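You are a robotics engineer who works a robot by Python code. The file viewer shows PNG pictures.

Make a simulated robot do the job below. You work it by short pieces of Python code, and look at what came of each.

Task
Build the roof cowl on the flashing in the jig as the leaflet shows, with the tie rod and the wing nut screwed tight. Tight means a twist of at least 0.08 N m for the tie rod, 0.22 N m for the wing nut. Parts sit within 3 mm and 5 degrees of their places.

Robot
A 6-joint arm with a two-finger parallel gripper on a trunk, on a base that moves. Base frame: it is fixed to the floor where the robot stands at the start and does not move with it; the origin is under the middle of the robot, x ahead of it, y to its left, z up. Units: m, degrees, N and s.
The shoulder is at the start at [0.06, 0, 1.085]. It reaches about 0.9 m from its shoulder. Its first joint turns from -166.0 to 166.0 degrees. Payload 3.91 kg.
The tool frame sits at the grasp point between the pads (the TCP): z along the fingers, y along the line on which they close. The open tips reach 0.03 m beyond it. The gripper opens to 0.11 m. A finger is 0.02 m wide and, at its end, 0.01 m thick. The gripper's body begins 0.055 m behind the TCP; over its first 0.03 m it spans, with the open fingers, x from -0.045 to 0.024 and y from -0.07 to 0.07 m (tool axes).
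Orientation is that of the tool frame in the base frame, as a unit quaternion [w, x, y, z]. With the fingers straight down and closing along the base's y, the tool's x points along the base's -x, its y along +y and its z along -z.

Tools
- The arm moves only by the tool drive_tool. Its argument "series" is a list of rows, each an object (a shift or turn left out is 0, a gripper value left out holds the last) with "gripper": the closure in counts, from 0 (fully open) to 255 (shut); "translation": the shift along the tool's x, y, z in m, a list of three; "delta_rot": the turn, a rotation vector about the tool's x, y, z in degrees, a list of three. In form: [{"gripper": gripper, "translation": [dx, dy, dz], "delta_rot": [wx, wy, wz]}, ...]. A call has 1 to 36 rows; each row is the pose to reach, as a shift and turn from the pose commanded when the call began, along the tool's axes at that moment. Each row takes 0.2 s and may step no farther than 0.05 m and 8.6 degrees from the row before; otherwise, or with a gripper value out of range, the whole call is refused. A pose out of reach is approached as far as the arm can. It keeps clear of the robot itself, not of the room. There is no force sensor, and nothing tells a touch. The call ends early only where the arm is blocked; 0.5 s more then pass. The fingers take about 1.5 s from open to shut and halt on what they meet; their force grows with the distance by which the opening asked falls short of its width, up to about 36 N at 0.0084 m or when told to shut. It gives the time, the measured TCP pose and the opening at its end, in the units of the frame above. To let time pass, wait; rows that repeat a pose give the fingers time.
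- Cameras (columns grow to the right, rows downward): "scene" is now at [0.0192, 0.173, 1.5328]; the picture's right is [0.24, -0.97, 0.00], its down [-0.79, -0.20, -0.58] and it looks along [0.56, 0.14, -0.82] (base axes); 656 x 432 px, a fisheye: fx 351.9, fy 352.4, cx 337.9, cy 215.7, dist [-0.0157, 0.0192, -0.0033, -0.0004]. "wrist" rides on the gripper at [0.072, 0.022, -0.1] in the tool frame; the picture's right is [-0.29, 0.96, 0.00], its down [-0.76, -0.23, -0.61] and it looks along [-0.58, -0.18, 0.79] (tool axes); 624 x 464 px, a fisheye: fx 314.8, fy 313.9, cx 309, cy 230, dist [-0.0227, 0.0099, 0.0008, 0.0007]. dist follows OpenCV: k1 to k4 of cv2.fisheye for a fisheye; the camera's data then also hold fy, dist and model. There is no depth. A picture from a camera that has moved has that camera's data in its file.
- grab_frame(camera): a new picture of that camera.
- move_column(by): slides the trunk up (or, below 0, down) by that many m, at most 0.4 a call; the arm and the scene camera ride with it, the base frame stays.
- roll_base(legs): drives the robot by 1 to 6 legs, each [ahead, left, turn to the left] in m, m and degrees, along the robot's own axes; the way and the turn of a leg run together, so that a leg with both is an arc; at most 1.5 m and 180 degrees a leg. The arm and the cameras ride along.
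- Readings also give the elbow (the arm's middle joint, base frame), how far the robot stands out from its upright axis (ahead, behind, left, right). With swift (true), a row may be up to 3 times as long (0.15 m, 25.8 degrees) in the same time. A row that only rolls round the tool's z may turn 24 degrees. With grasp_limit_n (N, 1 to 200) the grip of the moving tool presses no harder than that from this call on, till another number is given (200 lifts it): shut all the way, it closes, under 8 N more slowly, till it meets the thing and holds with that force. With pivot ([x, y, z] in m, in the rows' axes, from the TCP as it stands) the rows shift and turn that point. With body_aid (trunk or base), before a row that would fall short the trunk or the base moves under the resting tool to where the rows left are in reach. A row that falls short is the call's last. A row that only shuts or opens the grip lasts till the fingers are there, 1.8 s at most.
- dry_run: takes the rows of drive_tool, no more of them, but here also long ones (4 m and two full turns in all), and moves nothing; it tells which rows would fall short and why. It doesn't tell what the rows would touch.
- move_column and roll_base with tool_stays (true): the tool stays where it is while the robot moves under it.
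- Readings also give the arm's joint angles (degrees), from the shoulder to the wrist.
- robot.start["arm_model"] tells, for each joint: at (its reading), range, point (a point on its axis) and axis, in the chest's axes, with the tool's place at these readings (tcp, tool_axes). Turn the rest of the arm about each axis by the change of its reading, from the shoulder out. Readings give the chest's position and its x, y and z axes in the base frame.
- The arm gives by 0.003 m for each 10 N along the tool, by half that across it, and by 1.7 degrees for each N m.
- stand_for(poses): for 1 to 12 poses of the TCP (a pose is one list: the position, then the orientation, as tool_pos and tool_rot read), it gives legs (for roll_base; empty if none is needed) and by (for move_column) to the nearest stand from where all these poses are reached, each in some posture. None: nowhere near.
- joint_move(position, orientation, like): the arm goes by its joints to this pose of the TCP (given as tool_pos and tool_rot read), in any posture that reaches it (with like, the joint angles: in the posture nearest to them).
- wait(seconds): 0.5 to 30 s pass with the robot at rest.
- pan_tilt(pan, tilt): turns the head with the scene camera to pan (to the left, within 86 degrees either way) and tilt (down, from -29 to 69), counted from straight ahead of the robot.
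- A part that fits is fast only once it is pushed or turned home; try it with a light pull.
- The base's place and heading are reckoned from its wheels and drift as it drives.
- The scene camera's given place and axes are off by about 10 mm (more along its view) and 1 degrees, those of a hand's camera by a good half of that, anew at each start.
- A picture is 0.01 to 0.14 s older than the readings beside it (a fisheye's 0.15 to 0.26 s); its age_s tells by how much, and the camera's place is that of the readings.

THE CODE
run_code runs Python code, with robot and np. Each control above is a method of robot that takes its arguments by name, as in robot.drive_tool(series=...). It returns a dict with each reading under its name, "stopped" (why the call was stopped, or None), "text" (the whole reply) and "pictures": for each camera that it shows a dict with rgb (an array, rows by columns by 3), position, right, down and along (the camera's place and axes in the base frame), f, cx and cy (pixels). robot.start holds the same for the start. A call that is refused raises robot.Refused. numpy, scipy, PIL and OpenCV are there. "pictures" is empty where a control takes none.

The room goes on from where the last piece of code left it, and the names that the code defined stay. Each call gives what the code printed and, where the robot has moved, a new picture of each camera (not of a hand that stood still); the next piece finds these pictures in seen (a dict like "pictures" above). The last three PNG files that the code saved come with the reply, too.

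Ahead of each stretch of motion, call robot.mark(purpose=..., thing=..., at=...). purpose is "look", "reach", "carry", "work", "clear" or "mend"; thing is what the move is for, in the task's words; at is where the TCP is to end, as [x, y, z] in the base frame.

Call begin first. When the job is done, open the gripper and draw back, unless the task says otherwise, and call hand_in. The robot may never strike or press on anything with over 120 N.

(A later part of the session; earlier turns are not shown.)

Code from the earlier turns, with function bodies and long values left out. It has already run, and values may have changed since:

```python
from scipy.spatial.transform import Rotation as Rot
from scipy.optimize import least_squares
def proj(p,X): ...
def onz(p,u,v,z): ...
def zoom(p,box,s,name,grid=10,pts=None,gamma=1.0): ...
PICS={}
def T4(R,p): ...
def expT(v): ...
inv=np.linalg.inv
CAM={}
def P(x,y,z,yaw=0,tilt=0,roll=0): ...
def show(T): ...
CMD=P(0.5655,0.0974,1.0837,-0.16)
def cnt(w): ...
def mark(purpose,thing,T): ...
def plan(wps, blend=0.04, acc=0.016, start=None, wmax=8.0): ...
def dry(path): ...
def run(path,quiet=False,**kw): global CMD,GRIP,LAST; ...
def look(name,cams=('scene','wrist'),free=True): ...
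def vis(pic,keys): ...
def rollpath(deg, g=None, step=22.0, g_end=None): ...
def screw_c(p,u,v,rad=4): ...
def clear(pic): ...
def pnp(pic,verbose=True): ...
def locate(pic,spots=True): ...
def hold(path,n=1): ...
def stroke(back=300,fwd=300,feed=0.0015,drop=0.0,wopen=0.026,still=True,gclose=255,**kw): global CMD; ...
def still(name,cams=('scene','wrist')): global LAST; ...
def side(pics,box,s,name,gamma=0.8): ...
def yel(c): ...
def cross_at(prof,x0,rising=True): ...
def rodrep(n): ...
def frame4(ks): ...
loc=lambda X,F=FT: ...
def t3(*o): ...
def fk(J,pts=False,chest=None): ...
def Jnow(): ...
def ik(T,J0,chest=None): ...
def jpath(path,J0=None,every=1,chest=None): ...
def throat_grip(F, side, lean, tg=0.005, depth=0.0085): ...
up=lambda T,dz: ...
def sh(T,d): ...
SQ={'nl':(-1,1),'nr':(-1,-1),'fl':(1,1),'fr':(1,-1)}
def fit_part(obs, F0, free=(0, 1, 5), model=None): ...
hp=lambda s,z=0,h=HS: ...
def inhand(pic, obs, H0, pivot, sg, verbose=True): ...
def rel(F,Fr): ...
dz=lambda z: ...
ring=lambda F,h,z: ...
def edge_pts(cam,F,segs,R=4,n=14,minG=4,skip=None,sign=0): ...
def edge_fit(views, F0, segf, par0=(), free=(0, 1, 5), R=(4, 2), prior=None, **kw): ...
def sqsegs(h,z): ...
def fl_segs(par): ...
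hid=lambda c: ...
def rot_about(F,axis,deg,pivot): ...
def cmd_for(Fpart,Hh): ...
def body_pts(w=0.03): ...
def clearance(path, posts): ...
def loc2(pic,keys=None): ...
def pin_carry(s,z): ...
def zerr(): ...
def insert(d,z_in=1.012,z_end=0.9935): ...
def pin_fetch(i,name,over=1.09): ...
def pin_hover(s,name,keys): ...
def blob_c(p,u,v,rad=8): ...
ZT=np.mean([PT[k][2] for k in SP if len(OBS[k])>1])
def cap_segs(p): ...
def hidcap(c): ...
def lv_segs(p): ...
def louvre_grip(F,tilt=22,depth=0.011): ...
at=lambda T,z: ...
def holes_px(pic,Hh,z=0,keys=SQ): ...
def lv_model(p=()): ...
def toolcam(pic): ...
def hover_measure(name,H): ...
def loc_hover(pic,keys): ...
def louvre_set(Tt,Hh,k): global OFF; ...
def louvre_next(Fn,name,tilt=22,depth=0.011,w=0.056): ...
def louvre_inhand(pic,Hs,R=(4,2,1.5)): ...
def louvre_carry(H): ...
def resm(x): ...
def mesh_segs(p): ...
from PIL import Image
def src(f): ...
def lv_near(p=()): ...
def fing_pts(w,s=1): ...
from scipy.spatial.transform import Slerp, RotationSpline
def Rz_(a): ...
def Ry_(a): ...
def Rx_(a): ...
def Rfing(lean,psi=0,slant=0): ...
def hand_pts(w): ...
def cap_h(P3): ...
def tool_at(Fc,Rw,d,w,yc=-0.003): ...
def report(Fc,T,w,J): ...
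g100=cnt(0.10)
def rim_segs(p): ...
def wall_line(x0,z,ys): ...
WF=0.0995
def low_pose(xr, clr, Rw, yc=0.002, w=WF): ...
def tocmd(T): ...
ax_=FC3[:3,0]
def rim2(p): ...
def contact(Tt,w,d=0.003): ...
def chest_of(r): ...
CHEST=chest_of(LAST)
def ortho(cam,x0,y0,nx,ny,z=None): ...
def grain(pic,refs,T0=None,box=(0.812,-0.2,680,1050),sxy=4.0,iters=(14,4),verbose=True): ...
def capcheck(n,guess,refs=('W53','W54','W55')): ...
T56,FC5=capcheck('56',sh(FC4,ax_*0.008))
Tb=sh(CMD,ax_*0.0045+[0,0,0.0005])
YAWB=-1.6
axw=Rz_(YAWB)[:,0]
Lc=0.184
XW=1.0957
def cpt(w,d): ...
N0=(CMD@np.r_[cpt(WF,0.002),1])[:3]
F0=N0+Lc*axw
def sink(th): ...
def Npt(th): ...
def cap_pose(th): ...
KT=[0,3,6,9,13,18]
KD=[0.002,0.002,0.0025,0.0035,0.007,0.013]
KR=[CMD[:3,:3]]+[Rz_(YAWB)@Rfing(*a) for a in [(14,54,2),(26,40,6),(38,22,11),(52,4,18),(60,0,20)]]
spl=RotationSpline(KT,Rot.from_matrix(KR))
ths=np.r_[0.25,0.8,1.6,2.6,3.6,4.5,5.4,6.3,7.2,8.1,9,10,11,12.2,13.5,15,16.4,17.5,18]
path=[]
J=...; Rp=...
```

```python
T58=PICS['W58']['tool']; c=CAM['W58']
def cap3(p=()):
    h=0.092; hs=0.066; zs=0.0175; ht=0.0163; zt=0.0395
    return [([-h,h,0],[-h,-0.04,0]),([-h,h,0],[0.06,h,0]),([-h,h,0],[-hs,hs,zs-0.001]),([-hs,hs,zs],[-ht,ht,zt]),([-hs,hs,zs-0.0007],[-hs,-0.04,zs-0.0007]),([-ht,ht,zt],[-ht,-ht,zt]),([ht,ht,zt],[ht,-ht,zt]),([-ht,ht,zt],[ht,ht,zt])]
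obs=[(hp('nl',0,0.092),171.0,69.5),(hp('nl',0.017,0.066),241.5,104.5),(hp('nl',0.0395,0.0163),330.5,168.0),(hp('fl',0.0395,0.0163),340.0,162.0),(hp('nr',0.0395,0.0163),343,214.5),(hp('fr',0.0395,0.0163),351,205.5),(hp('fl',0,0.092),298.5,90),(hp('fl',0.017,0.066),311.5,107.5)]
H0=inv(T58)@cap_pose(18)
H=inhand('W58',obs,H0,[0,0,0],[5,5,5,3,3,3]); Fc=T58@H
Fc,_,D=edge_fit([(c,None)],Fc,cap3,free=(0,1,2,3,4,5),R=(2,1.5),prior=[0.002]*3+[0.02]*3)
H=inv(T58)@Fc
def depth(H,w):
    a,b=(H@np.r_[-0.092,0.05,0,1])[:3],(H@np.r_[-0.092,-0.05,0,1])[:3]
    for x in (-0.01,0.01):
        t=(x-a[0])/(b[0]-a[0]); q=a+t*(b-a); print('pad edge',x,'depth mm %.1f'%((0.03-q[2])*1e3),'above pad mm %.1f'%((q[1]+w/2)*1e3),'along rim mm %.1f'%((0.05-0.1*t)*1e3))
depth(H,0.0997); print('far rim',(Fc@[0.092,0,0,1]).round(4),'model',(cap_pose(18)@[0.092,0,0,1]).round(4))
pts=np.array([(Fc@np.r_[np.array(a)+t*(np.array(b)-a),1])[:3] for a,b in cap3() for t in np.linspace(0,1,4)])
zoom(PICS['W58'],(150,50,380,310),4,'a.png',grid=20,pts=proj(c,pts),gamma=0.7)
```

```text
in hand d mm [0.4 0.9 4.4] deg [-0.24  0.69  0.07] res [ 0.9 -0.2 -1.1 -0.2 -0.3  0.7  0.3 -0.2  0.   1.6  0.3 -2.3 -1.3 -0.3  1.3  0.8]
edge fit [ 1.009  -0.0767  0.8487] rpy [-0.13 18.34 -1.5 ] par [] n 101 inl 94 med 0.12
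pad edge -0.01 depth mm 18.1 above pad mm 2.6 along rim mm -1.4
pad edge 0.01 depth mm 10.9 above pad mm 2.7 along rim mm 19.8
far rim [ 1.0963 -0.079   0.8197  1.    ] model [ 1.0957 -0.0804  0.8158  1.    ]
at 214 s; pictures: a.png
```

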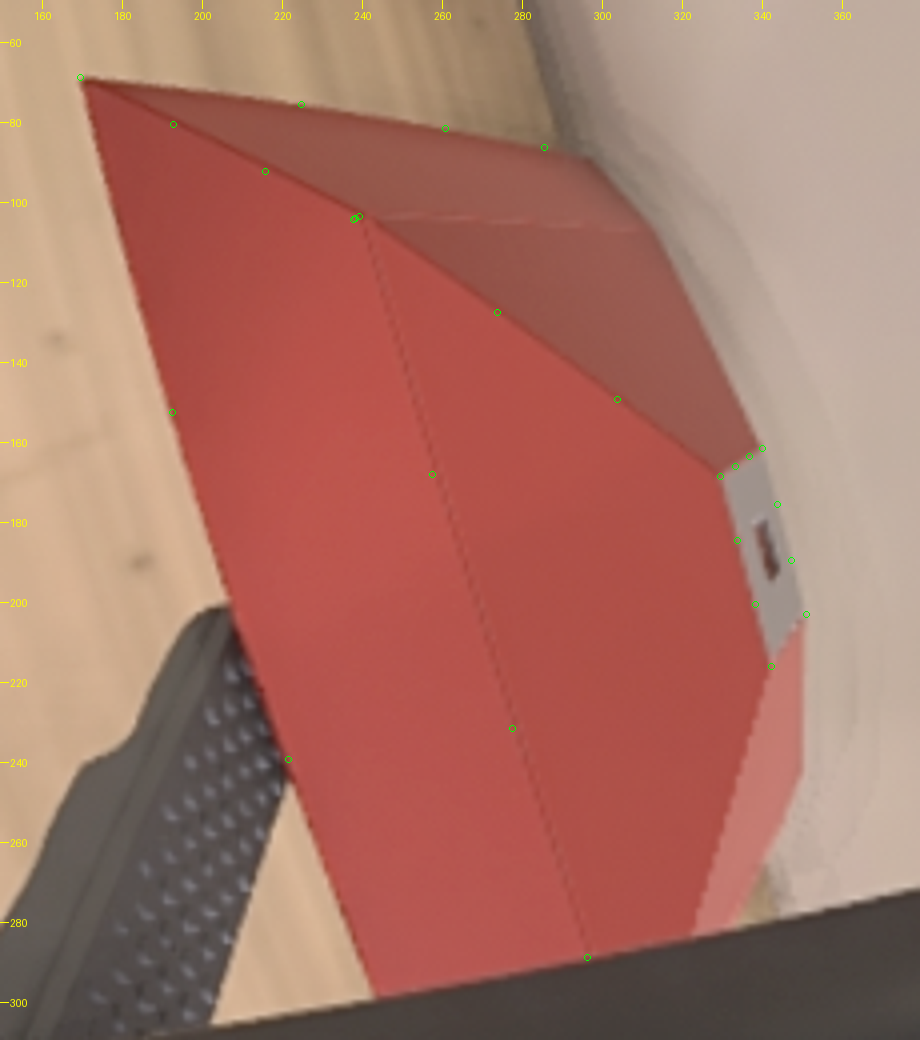

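```python
KT=[18,26,35,44]; KD=[0.013,0.018,0.022,0.024]; KW=[0.0997,0.072,0.042,0.016]; KA=[60,66,72,76]
u=np.linspace(0,1,13)[1:]; ths=18+26*(0.5-0.5*np.cos(np.pi*u))*0.6+26*u*0.4
path=[]; J=Jnow()
for th in ths:
    R=Rz_(YAWB)@Rfing(np.interp(th,KT,KA),0,20); d=np.interp(th,KT,KD); w=np.interp(th,KT,KW); T=T4(R,Npt(th)-R@cpt(w,d)); path.append((T,cnt(w)))
    print(round(th,1),end=' '); J=report(cap_pose(th),sh(T,[-0.002,0,0.001]),w,J)
run(path,grasp_limit_n=200)
still('59')
Image.fromarray(PICS['W59']['rgb']).resize((1248,928),Image.LANCZOS).save('w.png')
zoom(PICS['S59'],(320,50,460,170),7,'b.png',grid=10,gamma=0.8)
```

```text
19.1 upper/cap 74.1 body/cap inf bench 41.9 rack 80 wall x 0.988 minx 0.700 0 J [ 25.  66.  65.  94.  40. -21.] 0.0
20.8 upper/cap 71.8 body/cap inf bench 46.2 rack 79 wall x 0.986 minx 0.698 0 J [ 25.  66.  65.  97.  41. -23.] 0.0
22.9 upper/cap 68.7 body/cap inf bench 51.7 rack 78 wall x 0.985 minx 0.697 0 J [ 25.  66.  65.  99.  41. -26.] 0.0
25.4 upper/cap 64.5 body/cap inf bench 58.1 rack 76 wall x 0.983 minx 0.696 0 J [ 25.  66.  66. 102.  42. -29.] 0.0
28.1 upper/cap 59.0 body/cap inf bench 65.2 rack 77 wall x 0.982 minx 0.696 0 J [ 25.  67.  66. 105.  43. -32.] 0.0
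31.0 upper/cap 52.4 body/cap inf bench 72.6 rack 75 wall x 0.983 minx 0.697 0 J [ 25.  67.  66. 107.  44. -34.] 0.0
33.9 upper/cap 44.9 body/cap inf bench 79.7 rack 86 wall x 0.984 minx 0.699 0 J [ 25.  68.  65. 110.  45. -37.] 0.0
36.6 upper/cap 37.9 body/cap inf bench 81.5 rack 92 wall x 0.986 minx 0.702 0 J [ 25.  68.  64. 111.  46. -38.] 0.0
39.1 upper/cap 31.6 body/cap inf bench 82.2 rack 99 wall x 0.989 minx 0.705 0 J [ 25.  69.  64. 112.  46. -39.] 0.0
41.2 upper/cap 26.2 body/cap inf bench 82.6 rack 98 wall x 0.991 minx 0.708 0 J [ 25.  69.  63. 113.  47. -40.] 0.0
42.9 upper/cap 21.9 body/cap inf bench 82.8 rack 96 wall x 0.994 minx 0.711 0 J [ 25.  70.  62. 114.  47. -40.] 0.0
44.0 upper/cap 18.9 body/cap inf bench 82.8 rack 95 wall x 0.995 minx 0.713 0 J [ 24.  70.  62. 114.  47. -41.] 0.0
t 216.9 rows 12 cmd [ 0.9622 -0.0669  0.9455] ypr [-72.15  -4.75  76.81] err mm [-0.5  0.2  0.1] deg [-0.08  0.16  0.39] w 0.0159 J [24.6, 69.7, 0.0, 61.7, 113.5, 47.5, -40.3] trunk 0.065 
cam-read err mm [-1.7 -1.1  1. ] [-0.2   0.09  0.13]
at 217 s; pictures: scene, wrist, w.png, b.png
```

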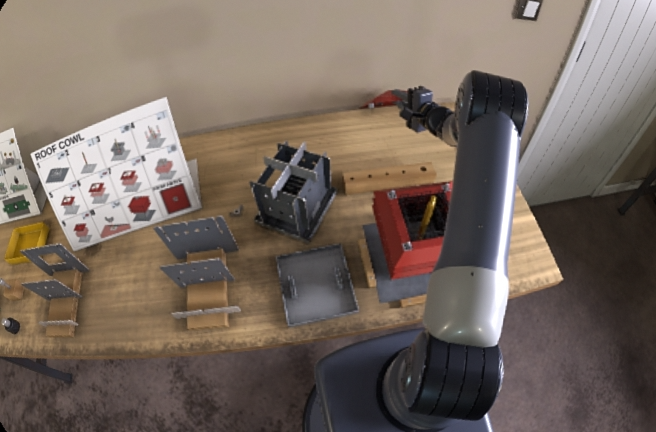

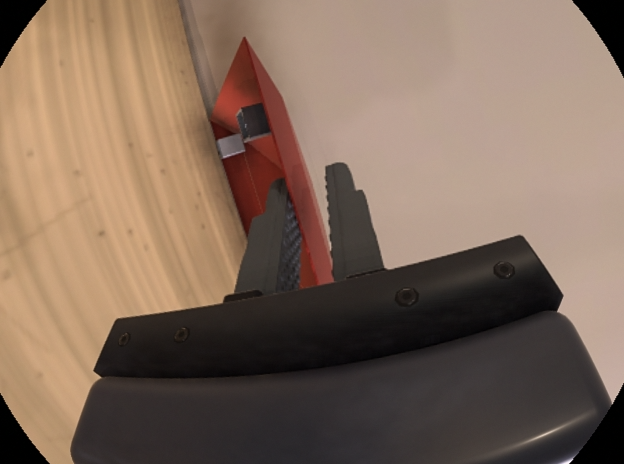

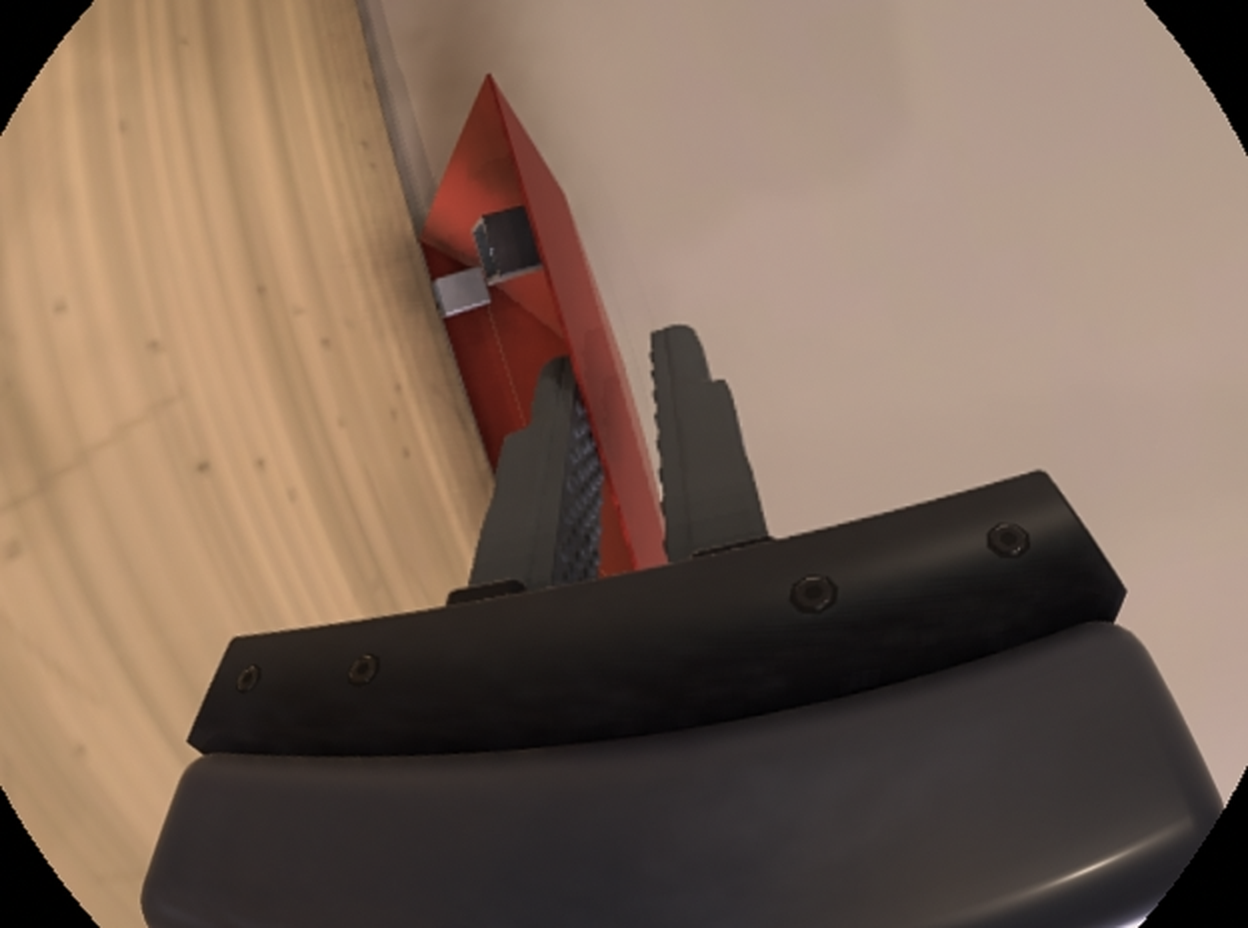

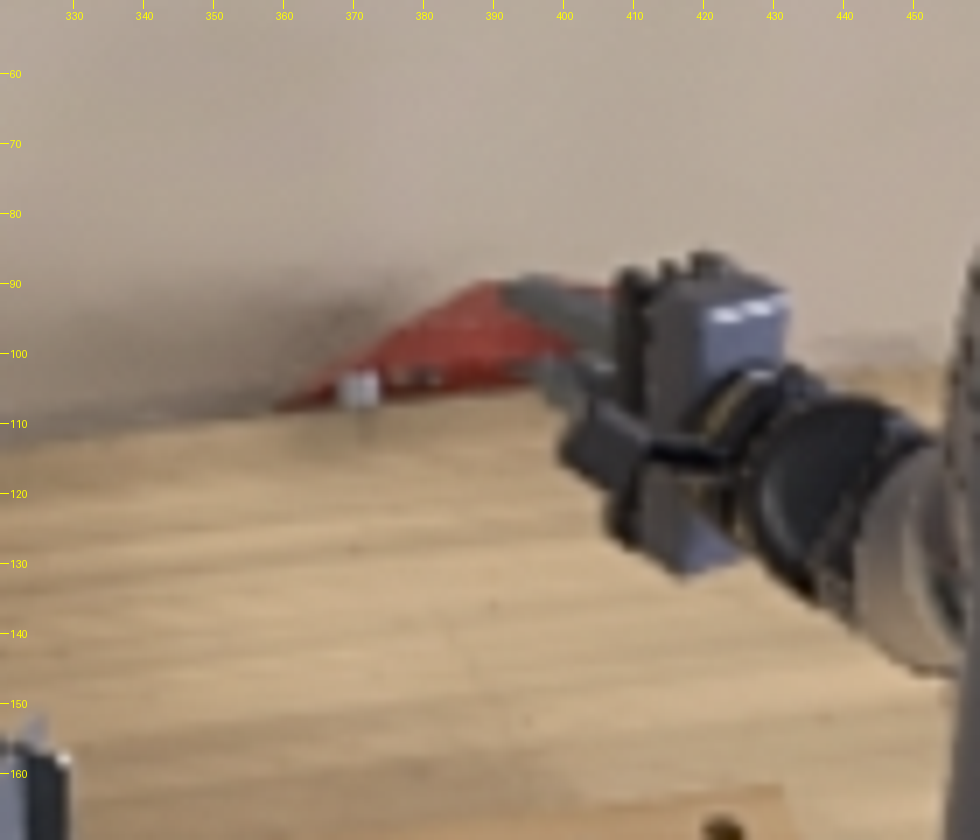

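```python
zoom(PICS['W59'],(195,25,305,175),8,'a.png',grid=5,gamma=0.6)
T59=PICS['W59']['tool']; c=toolcam('W59'); w=0.0159
pts=np.array([[x,-w/2,0.03-d] for x in(-0.01,0.01) for d in np.arange(0,0.041,0.005)])
zoom(PICS['W59'],(255,150,355,295),8,'b.png',grid=5,pts=proj(c,pts),gamma=0.6)
```

```text
at 217 s; pictures: a.png, b.png
```

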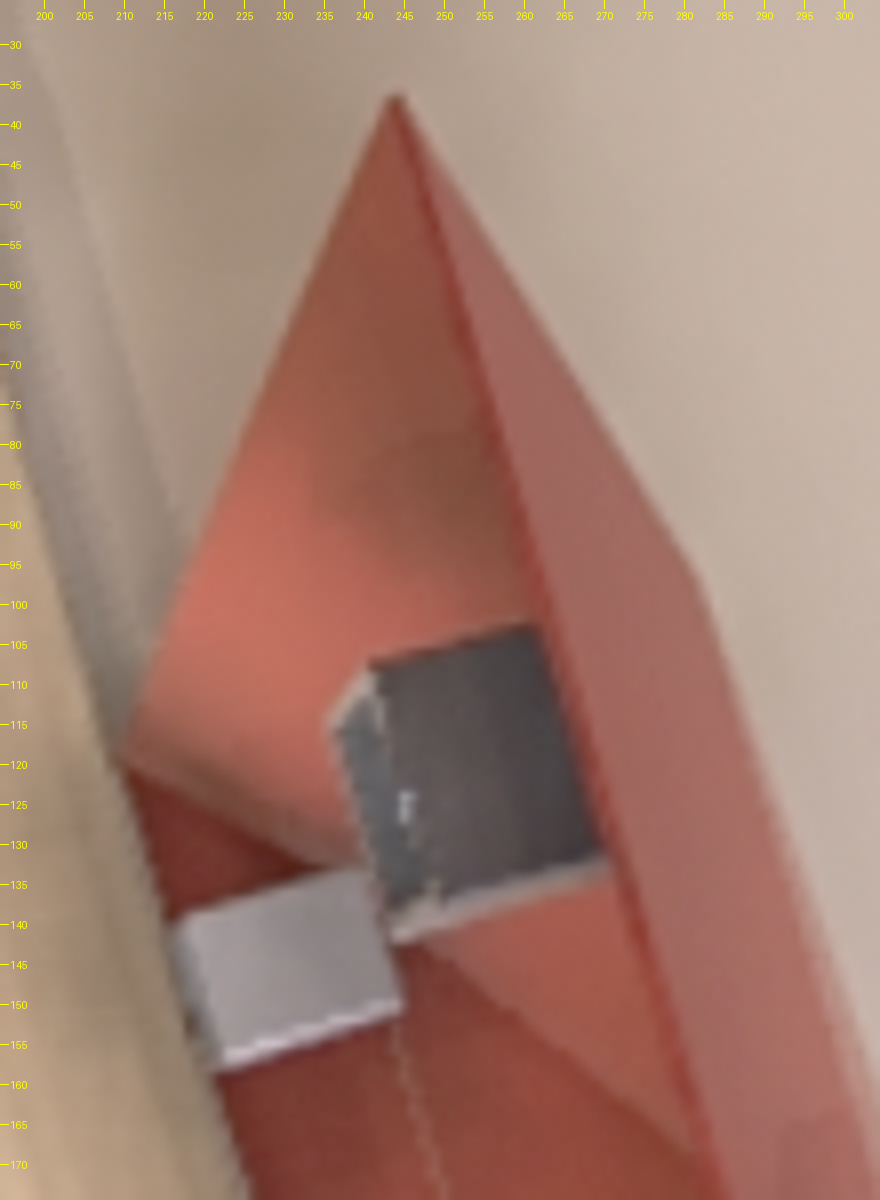

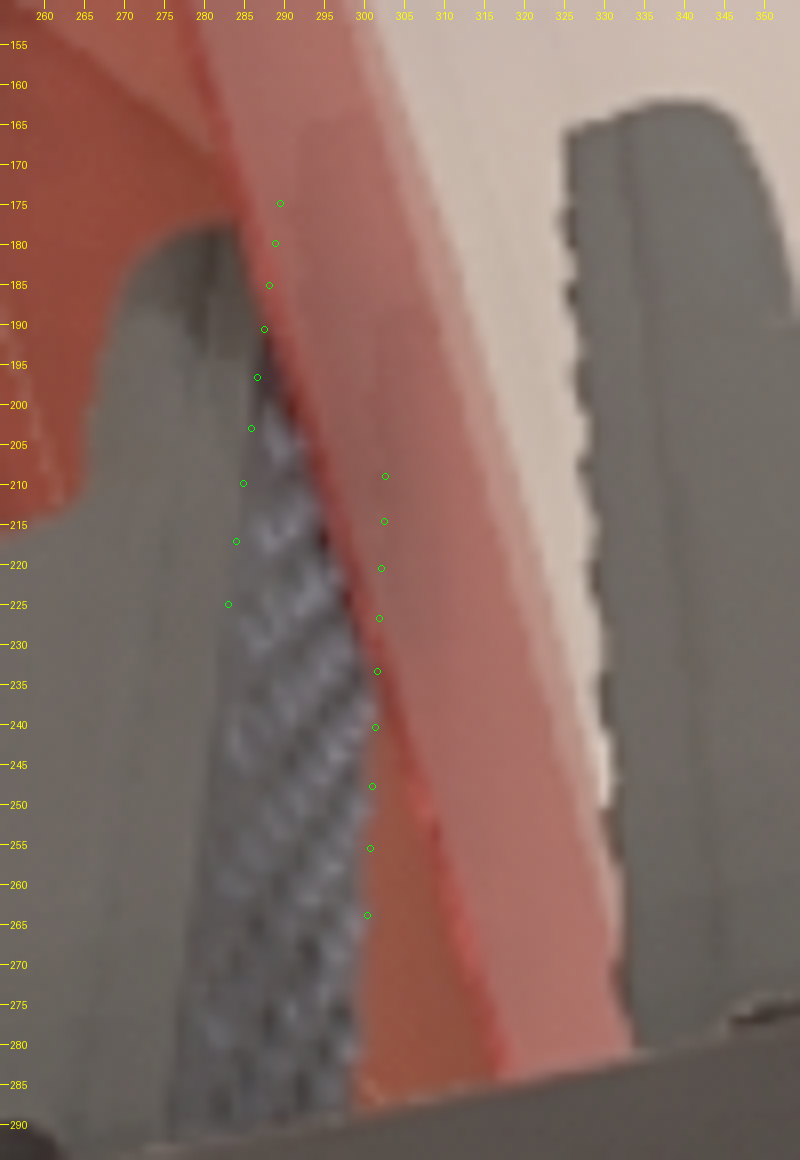

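```python
def capobs(p):
    h,t,hs,zs,ht,zt,zb=p
    o58=[([-h,h,t/2],170.3,69.0),([-hs,hs,zs],241.5,103.7),([-ht,ht,zt],330.3,168.0),([ht,ht,zt],340.0,161.7),([-ht,-ht,zt],342.5,215.0),([ht,-ht,zt],351,204),([hs,hs,zs],312,108)]
    o59=[([-h,h,t/2],244,35.8),([-hs,hs,zs],281.3,96),([h,h,0],209,119.7),([-0.066,0.066,zb],241.3,107.2),([-0.05,0.066,zb],235.5,115),([-0.066,0.05,zb],250,137.7),([-0.05,0.05,zb],243,142.6),([0.05,0.066,zb],217.5,139.5),([0.05,0.05,zb],223,156),([0.066,0.05,zb],220.5,159)]
    o54=[([-h,h,t],352.0,102.3),([-hs,hs,zs],358.0,192.5)]
    return o58,o59,o54
p0=np.array([0.092,0.0013,0.066,0.0175,0.0163,0.0395,-0.003]); sp=np.array([0.0004,0.0003,0.0006,0.0015,0.0005,0.0015,0.0008])
H58=inv(T58)@cap_pose(18); H59=inv(T59)@cap_pose(44)
c58,c59=toolcam('W58'),toolcam('W59')
def line_res(c,Hh,a,b,uvs):
    A=proj(c,[(Hh@np.r_[np.array(a)+t*(np.array(b)-a),1])[:3] for t in np.linspace(0,1,200)]); out=[]
    for q in uvs:
        i=np.clip(np.argmin(np.linalg.norm(A-q,axis=1)),0,198); d=A[i+1]-A[i]; d/=np.linalg.norm(d); out.append(np.cross(d,np.array(q)-A[i]))
    return np.array(out)
def res(x):
    p=x[12:]; Ha,Hb=H58@expT(x[:6]),H59@expT(x[6:12]); o58,o59,_=capobs(p); h=p[0]
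    r=[np.concatenate([proj(c,[(Hh@np.r_[m,1])[:3]])[0]-[u,v] for m,u,v in o])/0.5 for c,Hh,o in((c58,Ha,o58),(c59,Hb,o59))]
    r.append(line_res(c58,Ha,[-h,h,0],[-h,-h,0],[(192.5,152),(221.3,243),(242.5,298)])/0.4)
    r.append(line_res(c59,Hb,[-h,h,0],[-h,-h,0],[(270.3,131),(287.3,190),(301.2,235),(315.5,284)])/0.4)
    r.append(line_res(c59,Hb,[-p[2],p[2],p[3]],[-p[2],-p[2],p[3]],[(297.3,150),(313.5,205),(331,268)])/0.6)
    r.append([((Ha@[-h,0.0,0,1])[1]+0.0997/2)/0.0007]); r.append((p-p0)/sp)
    return np.concatenate(r)
s=least_squares(res,np.r_[np.zeros(12),p0],x_scale=1e-3); pcap=s.x[12:]; print(pcap.round(4),np.round(s.fun,1))
Ha,Hb=H58@expT(s.x[:6]),H59@expT(s.x[6:12]); depth(Ha,0.0997); depth(Hb,0.0159)
print(show(T59@Hb),Rot.from_matrix((T59@Hb)[:3,:3]).as_euler('xyz',degrees=True).round(2),'far rim',(T59@Hb@[0.092,0,0,1]).round(4))
sl=np.degrees(np.arctan2(pcap[3]-pcap[1],pcap[0]-pcap[2])); n=Hb[:3,:3]@Ry_(-sl)@[0,0,1]; print('skirt slope',sl,'normal in tool',n.round(3))
```

```text
[ 0.0925  0.0011  0.0664  0.019   0.0164  0.0423 -0.0028] [ 1.4 -0.2 -1.3 -0.4 -0.1  0.8  0.2 -0.1  0.1  1.5 -0.7 -1.9  0.5  0.3 -0.1  0.2  1.1  1.2 -0.5 -0.7 -1.1  0.3  0.3 -1.6 -0.8  0.2  1.4 -1.3 -0.  -0.2 -0.5
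  2.4  0.6 -0.7 -1.3  0.8  0.1 -0.6  0.4 -0.6  0.7  0.2 -0.5 -0.1  0.9  1.3 -0.5  0.7  1.   0.2  1.9  0.2]
pad edge -0.01 depth mm 14.9 above pad mm 0.8 along rim mm -0.5
pad edge 0.01 depth mm 7.6 above pad mm 1.0 along rim mm 20.8
pad edge -0.01 depth mm 26.1 above pad mm 0.6 along rim mm -0.7
pad edge 0.01 depth mm 18.6 above pad mm 0.7 along rim mm 20.7
[ 1.0331 -0.0765  0.873 ] ypr [178.19  43.63 179.91] [ 0.09 43.63 -1.81] far rim [ 1.0996 -0.0786  0.8096  1.    ]
skirt slope 34.38813926650449 normal in tool [ 0.025  0.996 -0.08 ]
at 217 s; pictures: none, as the robot has not moved
```

```python
path=[]
for a,d,w,g in [(77,0.025,0.012,cnt(0.012)),(78,0.0255,0.008,cnt(0.008)),(79,0.026,0.004,cnt(0.004)),(79,0.026,0.001,255),(79,0.026,0.001,255),(79,0.026,0.001,255)]:
    R=Rz_(YAWB)@Rfing(a,0,20); path.append((T4(R,Npt(44)-R@cpt(w,d)),g))
mark('reach','cap',path[-1][0])
run(path); look('60',('wrist',))
zoom(PICS['W60'],(195,15,365,295),4,'a.png',grid=10,gamma=0.6)
```

```text
t 218.7 rows 6 cmd [ 0.9622 -0.0663  0.9374] ypr [-71.94  -3.74  79.65] err mm [-1.3 -0.1  3.3] deg [ 0.07 -1.12  0.08] w 0.0015 J [24.6, 71.9, 0.0, 61.3, 118.8, 50.9, -46.2] trunk 0.065 
cam-read err mm [-0.4 -1.2  4.3] [-0.1  -1.12  0.08]
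at 219 s; pictures: scene, wrist, a.png
```

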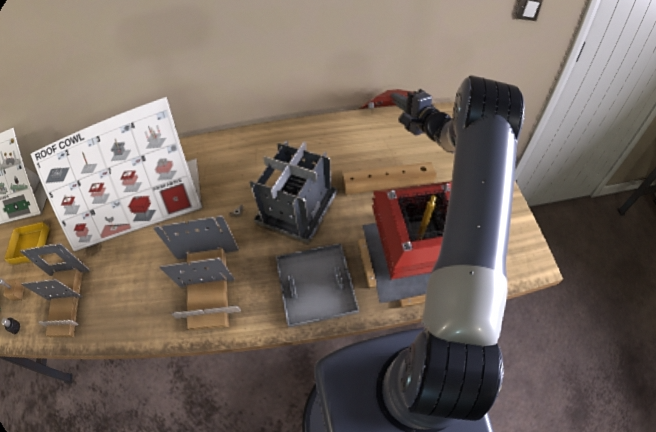

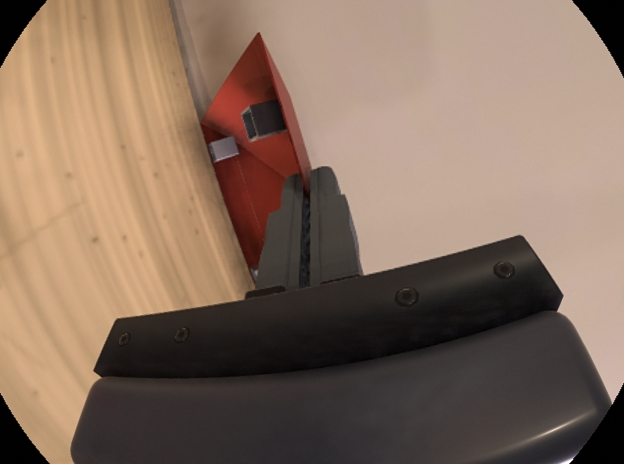

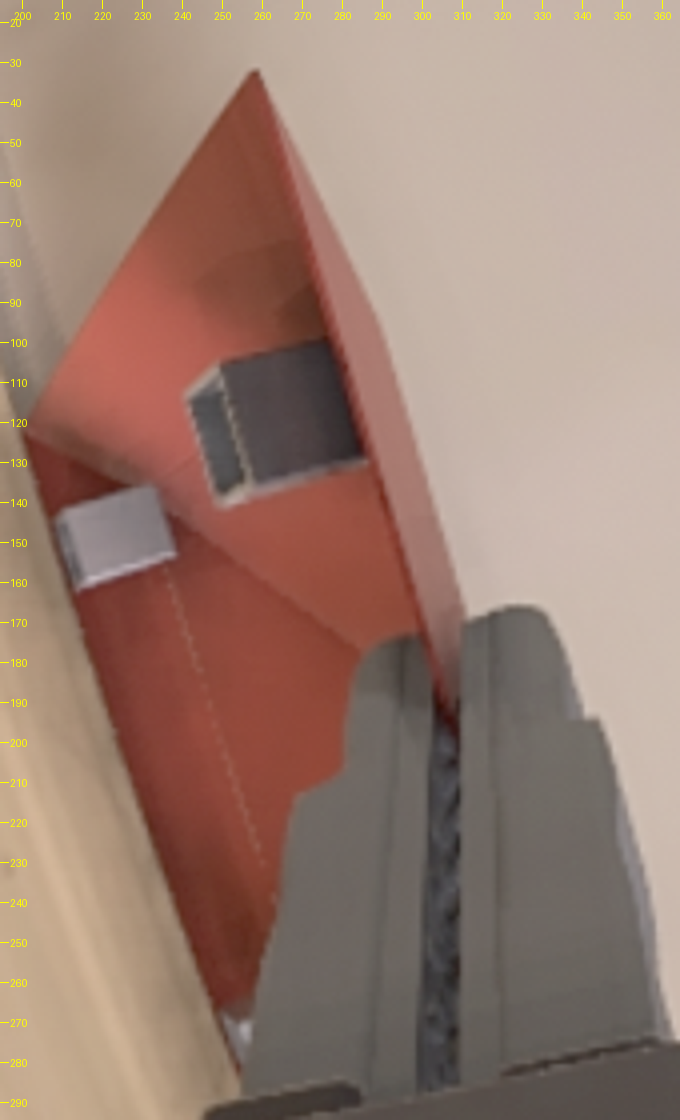

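```python
T1=sh(CMD,[-0.002,0,0.010]); T2=sh(CMD,[-0.025,0,0.045])
mark('carry','cap',P(0.461,0.024,0.985))
run(plan([(T1,0.005,255),(T2,0.012,255)],blend=0.005,acc=0.006))
still('61')
zoom(PICS['W61'],(175,15,365,305),4,'a.png',grid=10,gamma=0.6)
```

```text
t 220.8 rows 8 cmd [ 0.9372 -0.0663  0.9824] ypr [-71.94  -3.74  79.65] err mm [-2.  -0.7  1.2] deg [ 0.06 -0.08  0.23] w 0.0015 J [25.8, 63.8, 0.0, 69.3, 116.7, 50.9, -44.7] trunk 0.065 
cam-read err mm [-2.  -2.6  0.7] [-0.17 -0.1   0.04]
at 221 s; pictures: scene, wrist, a.png
```

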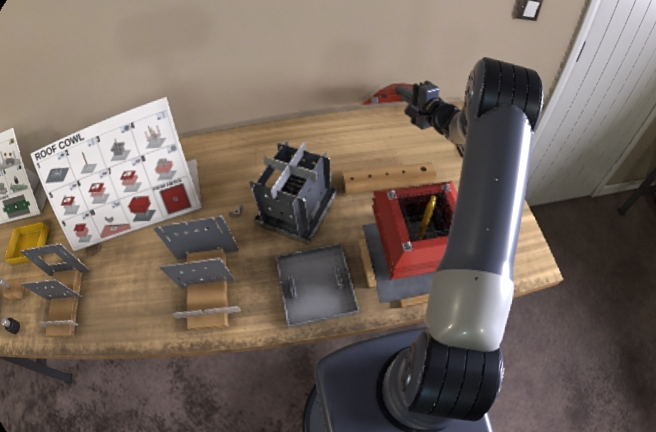

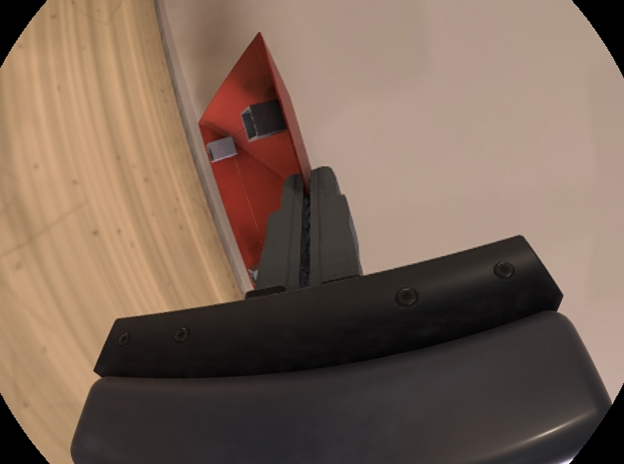

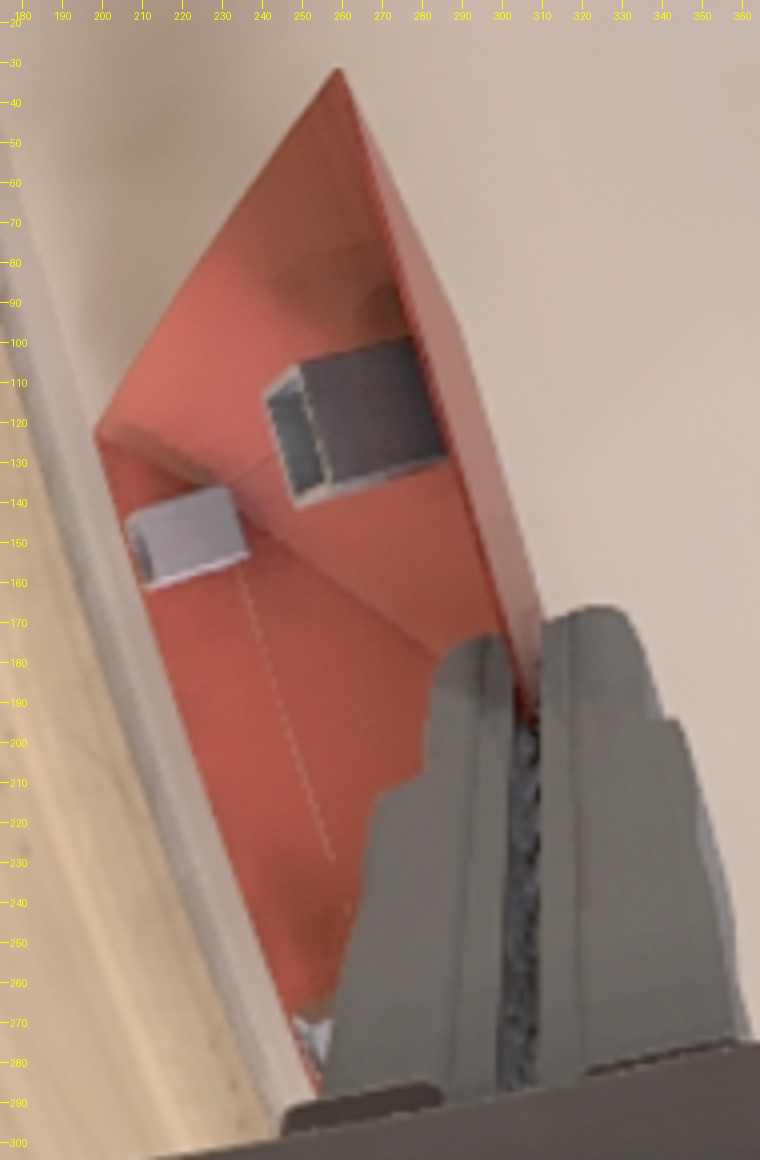

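```python
def fit_cap(pic,H0,obs,lines,p,pad=True):
    c=toolcam(pic); h=p[0]
    def res(x):
        Hh=H0@expT(x); r=[np.concatenate([proj(c,[(Hh@np.r_[m,1])[:3]])[0]-[u,v] for m,u,v in obs])/0.5]
        for a,b,uv in lines: r.append(line_res(c,Hh,a,b,uv)/0.4)
        if pad: r.append([(Hh@[-h+0.01,0.01,0.0005+0.01*0.66,1])[1]/0.0005])
        return np.concatenate(r)
    s=least_squares(res,np.zeros(6),x_scale=1e-3); print(np.round(s.fun,1)); print('sd',(np.sqrt(np.diag(np.linalg.inv(s.jac.T@s.jac)))*[1e3,1e3,1e3,57,57,57]).round(2)); return H0@expT(s.x)
pcap=np.array([0.092,0.0012,0.066,0.0185,0.0164,0.0415,-0.0028]); h,t,hs,zs,ht,zt,zb=pcap
obs61=[([-h,h,t/2],258.8,31.7),([-hs,hs,zs],289,94),([h,h,0],197.8,122.7),([-0.066,0.066,zb],249,105),([-0.05,0.066,zb],240,113),([-0.066,0.05,zb],257.5,135),([-0.05,0.05,zb],248.5,141.5),([0.05,0.066,zb],207.5,142),([0.05,0.05,zb],213.5,158.5),([0.066,0.05,zb],211,162)]
HC=fit_cap('W61',Hb,obs61,[([h,h,0],[h,-h,0],[(225,201),(247,267),(253.5,286)]),([-h,h,0],[-h,-h,0],[(286,129),(305.5,194)])],pcap)
depth(HC,0.0012); n=HC[:3,2]; print('cap axis in tool',n.round(3),'angle to pad normal',np.degrees(np.arccos(n[1])).round(2))
FCS=T4(Rz_(-2.5),[0.5587,0.0144,0.983-zb]); Tpl=FCS@inv(HC); print(Tpl.round(3))
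for bx,by,bz in [(-0.3,0,0),(-0.33,0,0),(-0.36,0,0),(-0.3,0.08,0),(-0.28,0.12,0),(-0.28,0,-0.1),(-0.23,0,-0.15),(-0.2,0,-0.2)]:
    Ch=CHEST.copy(); Ch[:3,3]+=[bx,by,bz]; Jq,e=ik(Tpl,np.r_[24,60,100,140,100,-90],Ch); _,pp=fk(Jq,True,Ch); print((bx,by,bz),Jq.round(0),round(e,4),'elbow',pp[2].round(2),'wrist',pp[4].round(3))
circ=np.array([[-0.15+0.3*np.cos(a),0.103+0.3*np.sin(a),0] for a in np.linspace(np.pi/2,1.5*np.pi,13)])
for k in PICS:
    c=CAM.get(k)
    if c is None: continue
    uv=proj(c,circ); d=(circ-c['position'])@c['along']; ok=(d>0)&(uv[:,0]>0)&(uv[:,0]<c['rgb'].shape[1])&(uv[:,1]>0)&(uv[:,1]<(300 if k[0]=='W' else 432))
    if ok.sum()>2: print(k,ok.sum(),end=' ')
```

```text
[-2.  -0.1 -1.7  2.9 -0.6 -1.6 -0.9 -1.  -0.2 -1.4  1.2  1.7  0.2 -1.3  3.5 -1.4  2.9  2.   1.6 -1.3 -5.5 -0.9  1.2  0.6  0.8  0.6]
sd [0.67 0.15 0.19 0.13 0.1  0.12]
pad edge -0.01 depth mm 27.8 above pad mm 0.8 along rim mm -0.5
pad edge 0.01 depth mm 20.6 above pad mm 0.7 along rim mm 20.8
cap axis in tool [-0.19   0.822  0.537] angle to pad normal 34.74
[[-0.239 -0.57   0.786  0.463]
 [ 0.952  0.021  0.305  0.027]
 [-0.19   0.822  0.537  0.983]
 [ 0.     0.     0.     1.   ]]
(-0.3, 0, 0) [ 22.  75.  96. 140. 115. -96.] 0.0 elbow [ 0.28 -0.03  1.21] wrist [ 0.301 -0.036  0.872]
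(-0.33, 0, 0) [ 20.  75.  91. 143. 112. -93.] 0.0 elbow [ 0.25 -0.02  1.21] wrist [ 0.301 -0.036  0.872]
(-0.36, 0, 0) [ 19.  76.  85. 145. 108. -91.] 0.0 elbow [ 0.23 -0.01  1.2 ] wrist [ 0.301 -0.036  0.872]
(-0.3, 0.08, 0) [ 32.  76.  89. 132. 113. -90.] 0.0 elbow [ 0.25 -0.    1.2 ] wrist [ 0.301 -0.036  0.872]
(-0.28, 0.12, 0) [ 39.  76.  88. 127. 113. -88.] 0.0 elbow [0.25 0.01 1.2 ] wrist [ 0.301 -0.036  0.872]
(-0.28, 0, -0.1) [ 23.  58. 107. 141. 111. -92.] 0.0 elbow [ 0.25 -0.01  1.2 ] wrist [ 0.301 -0.036  0.872]
(-0.23, 0, -0.15) [ 27.  47. 118. 137. 112. -91.] 0.0 elbow [ 0.25 -0.01  1.2 ] wrist [ 0.301 -0.036  0.872]
(-0.2, 0, -0.2) [ 30.  36. 124. 136. 108. -86.] 0.0 elbow [0.22 0.01 1.2 ] wrist [ 0.301 -0.036  0.872]
W6 13 W7 13 W8 13 W9 13 W10 13 W11 13 W12 13 W13 13 W14 13
at 221 s; pictures: none, as the robot has not moved
```

```python
circ=np.array([[-0.16+0.3*np.cos(a),0.103+0.3*np.sin(a),0] for a in np.linspace(0,2*np.pi,37)])
zoom(PICS['W8'],(0,0,624,464),2,'a.png',grid=50,pts=proj(CAM['W8'],circ),gamma=0.6)
zoom(PICS['W6'],(0,0,624,464),2,'b.png',grid=50,pts=proj(CAM['W6'],circ),gamma=0.6)
zoom(PICS['W46'],(0,0,624,464),2,'c.png',grid=50,pts=proj(CAM['W46'],circ),gamma=0.6)
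```

```text
at 221 s; pictures: a.png, b.png, c.png
```

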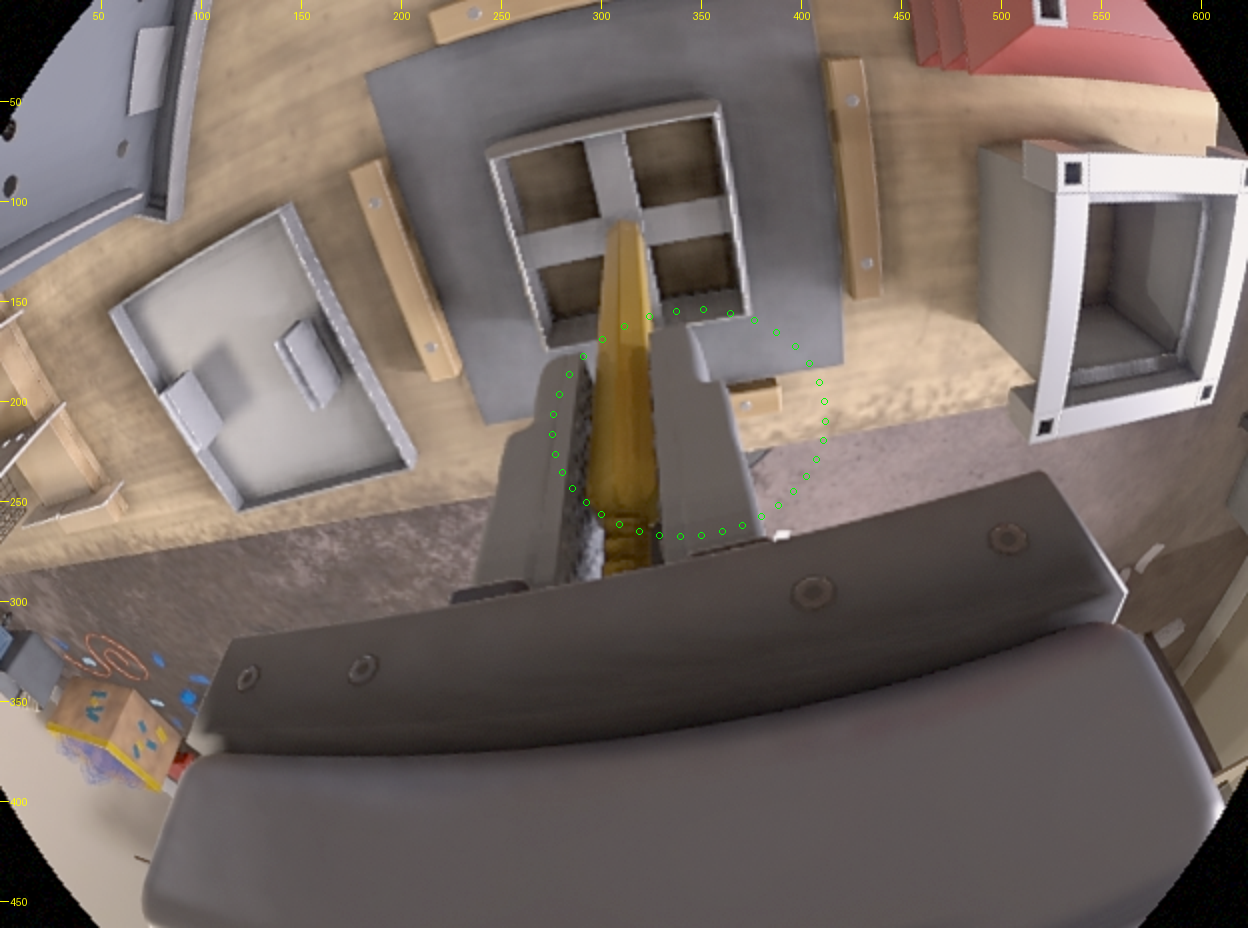

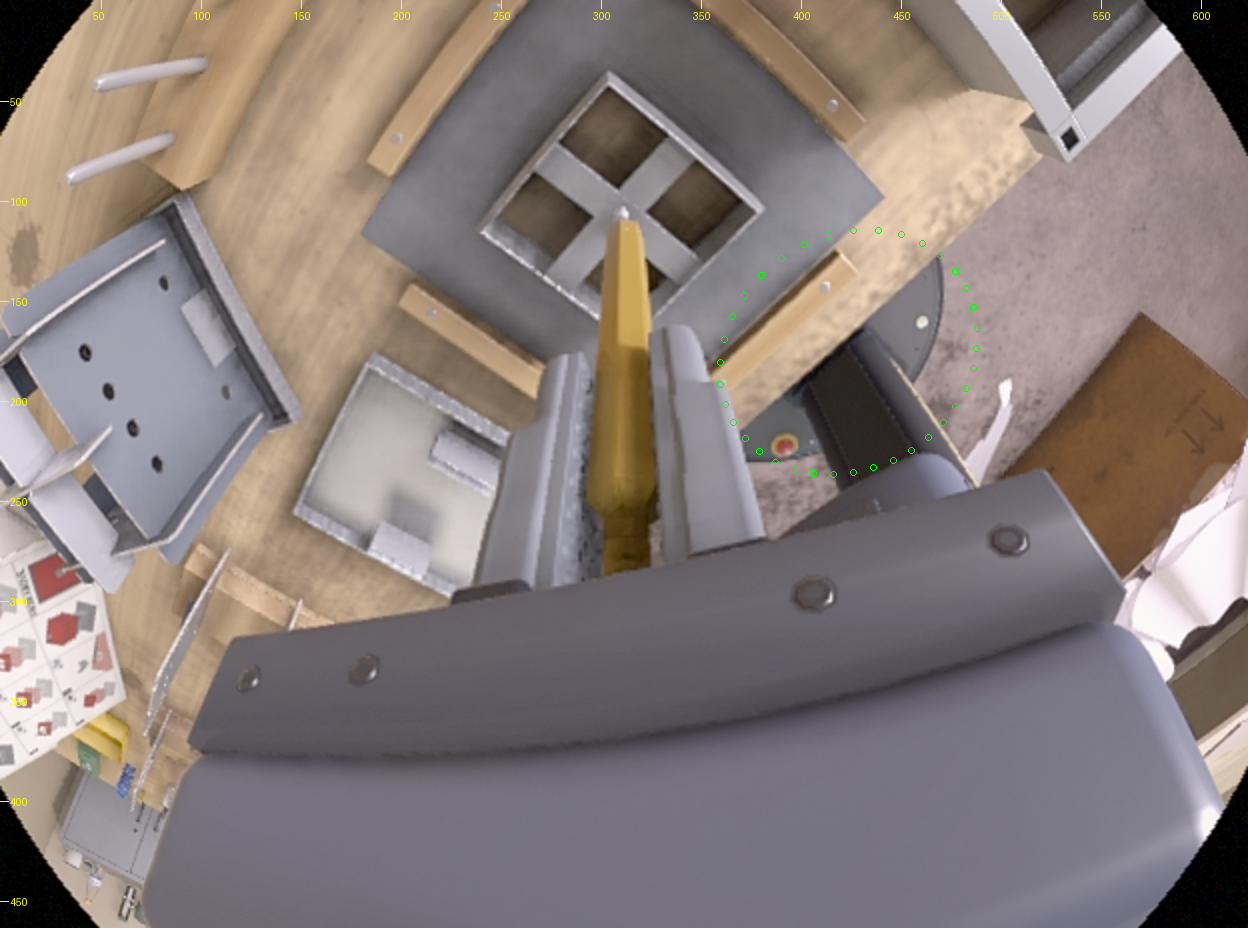

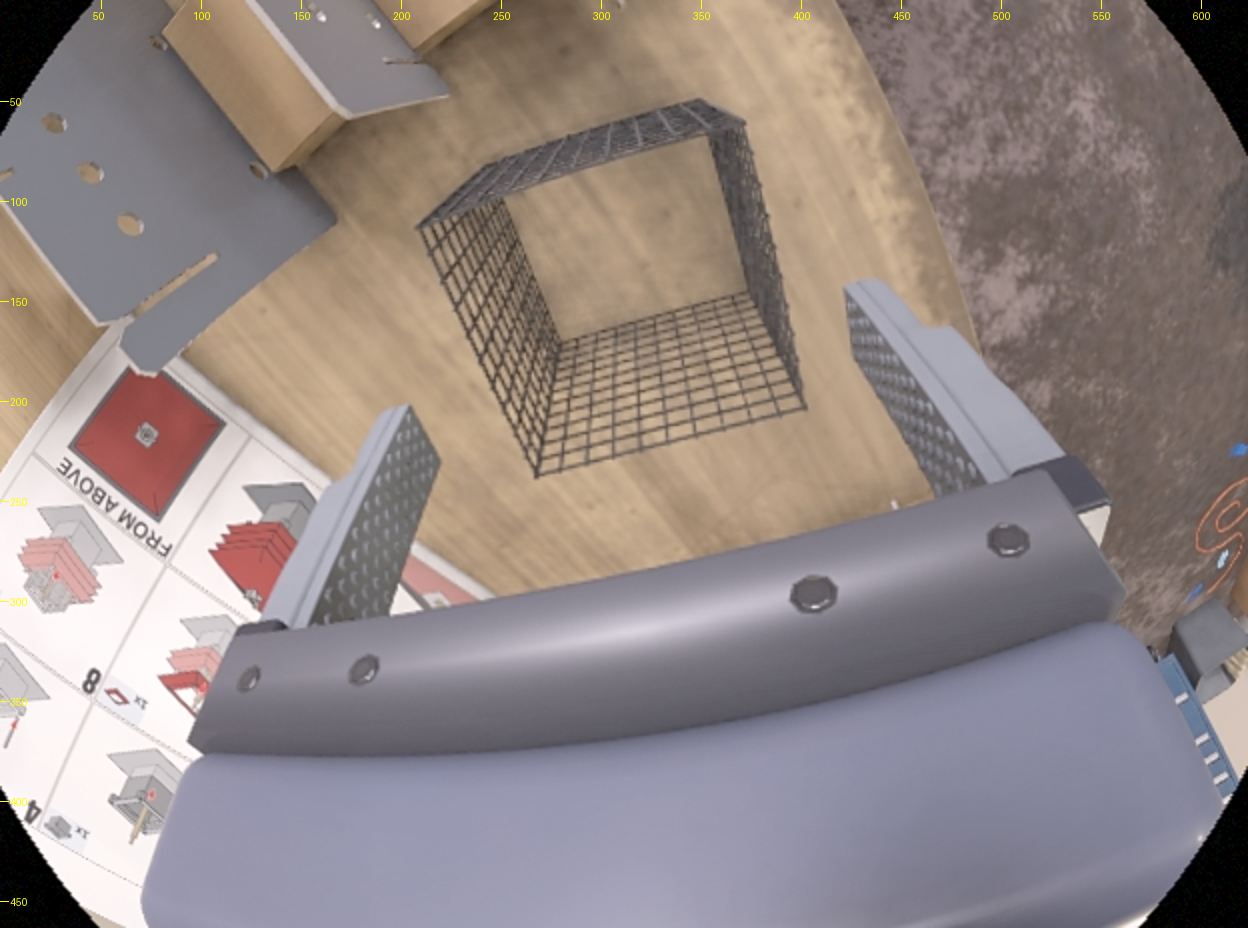

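```python
for nm,uv in [('paper',(502,190)),('paper',(494,215)),('paper',(485,237)),('board',(570,156)),('board',(502,236))]:
    q=onz(CAM['W6'],*uv,0); print(nm,q.round(2),'dist to base at (-0.16,0.12)',round(np.hypot(q[0]+0.16,q[1]-0.12),2))
# carry: level the cap and raise it, then back the base off, then lower in front of the cowl
def cap_pts():
    return np.array([hp(s,z,hh) for s in SQ for z,hh in((0,0.092),(zb,0.066))]+[[0,0,zt]])
def sweep(path,Ch,J,Hc=None,shift=np.zeros(3)):
    for T,g in path:
        J,e=ik(T,J,Ch); _,pp=fk(J,True,Ch); B,Lo,Up=hand_pts(0.11*(1-g/255)); A=np.r_[B,Lo,Up]@T[:3,:3].T+T[:3,3]
        fa=np.array([pp[3]+t*(pp[4]-pp[3]) for t in np.linspace(0,1,8)])
        def dcowl(Pn):
            q=Pn+shift; dxy=np.hypot(np.maximum(abs(q[:,0]-0.5587)-0.092,0),np.maximum(abs(q[:,1]-0.0144)-0.092,0)); d1=np.hypot(dxy,np.maximum(q[:,2]-0.998,0))
            d2=np.hypot(np.hypot(q[:,0]-0.5593,q[:,1]-0.0156),np.maximum(q[:,2]-1.043,0)); return min(d1.min(),d2.min())
        s=''
        if Hc is not None:
            F=T@Hc; C=cap_pts()@F[:3,:3].T+F[:3,3]; s='cap c %s low %.3f maxx %.3f'%((F[:3,3]+shift).round(3),C[:,2].min(),C[:,0].max()+shift[0])
        print((T[:3,3]+shift).round(3),'J',J.round(0),'hand/cowl %.3f fore/cowl %.3f lowest %.3f'%(dcowl(A),dcowl(fa)-0.05,A[:,2].min()),s,'ERR' if e>1e-4 else '')
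    return J
Tcar=T4(Tpl[:3,:3],[0.80,0.0,1.235])
Tm=T4((Rz_(YAWB)@Rfing(98,0,20)),[0.87,-0.04,1.15])
path=plan([(Tm,0.04,255),(Tcar,0.04,255)],blend=0.06,acc=0.010)
J=sweep(path,CHEST,Jnow(),HC); print(dry(path))
```

```text
paper [-0.49 -0.13  0.  ] dist to base at (-0.16,0.12) 0.42
paper [-0.58 -0.02  0.  ] dist to base at (-0.16,0.12) 0.45
paper [-0.66  0.09  0.  ] dist to base at (-0.16,0.12) 0.51
board [-0.65 -0.56  0.  ] dist to base at (-0.16,0.12) 0.83
board [-0.75  0.01  0.  ] dist to base at (-0.16,0.12) 0.6
[ 0.935 -0.066  0.987] J [ 26.  64.  69. 117.  51. -45.] hand/cowl 0.048 fore/cowl 0.041 lowest 0.939 cap c [ 1.005 -0.076  0.921] low 0.855 maxx 1.072 
[ 0.93  -0.064  0.999] J [ 26.  62.  71. 119.  52. -47.] hand/cowl 0.045 fore/cowl 0.044 lowest 0.950 cap c [ 1.002 -0.074  0.935] low 0.871 maxx 1.071 
[ 0.922 -0.06   1.021] J [ 26.  59.  74. 120.  54. -49.] hand/cowl 0.043 fore/cowl 0.046 lowest 0.969 cap c [ 0.996 -0.07   0.959] low 0.898 maxx 1.067 
[ 0.91  -0.056  1.05 ] J [ 26.  56.  78. 123.  56. -51.] hand/cowl 0.047 fore/cowl 0.050 lowest 0.996 cap c [ 0.988 -0.066  0.993] low 0.936 maxx 1.062 
[ 0.896 -0.05   1.085] J [ 26.  52.  81. 125.  59. -54.] hand/cowl 0.055 fore/cowl 0.056 lowest 1.027 cap c [ 0.977 -0.061  1.034] low 0.982 maxx 1.056 
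[ 0.881 -0.044  1.12 ] J [ 26.  48.  85. 127.  62. -56.] hand/cowl 0.067 fore/cowl 0.066 lowest 1.052 cap c [ 0.966 -0.055  1.074] low 1.028 maxx 1.049 
[ 0.866 -0.037  1.149] J [ 26.  45.  88. 130.  66. -59.] hand/cowl 0.073 fore/cowl 0.073 lowest 1.064 cap c [ 0.955 -0.048  1.112] low 1.073 maxx 1.041 
[ 0.85  -0.028  1.174] J [ 26.  42.  91. 134.  71. -63.] hand/cowl 0.073 fore/cowl 0.075 lowest 1.067 cap c [ 0.942 -0.04   1.146] low 1.115 maxx 1.032 
[ 0.833 -0.019  1.195] J [ 25.  41.  94. 138.  77. -67.] hand/cowl 0.069 fore/cowl 0.074 lowest 1.065 cap c [ 0.927 -0.03   1.177] low 1.157 maxx 1.020 
[ 0.818 -0.011  1.213] J [ 24.  40.  96. 140.  82. -70.] hand/cowl 0.066 fore/cowl 0.075 lowest 1.063 cap c [ 0.914 -0.023  1.204] low 1.192 maxx 1.009 
[ 0.808 -0.005  1.225] J [ 24.  39.  97. 142.  86. -72.] hand/cowl 0.065 fore/cowl 0.076 lowest 1.063 cap c [ 0.904 -0.017  1.223] low 1.217 maxx 1.000 
[ 0.802 -0.001  1.233] J [ 24.  39.  98. 143.  88. -74.] hand/cowl 0.066 fore/cowl 0.077 lowest 1.064 cap c [ 0.898 -0.014  1.234] low 1.231 maxx 0.994 
[0.8   0.    1.235] J [ 23.  39.  98. 144.  89. -74.] hand/cowl 0.066 fore/cowl 0.077 lowest 1.064 cap c [ 0.896 -0.012  1.238] low 1.235 maxx 0.992 
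every row is in reach
at 221 s; pictures: scene, wrist
```

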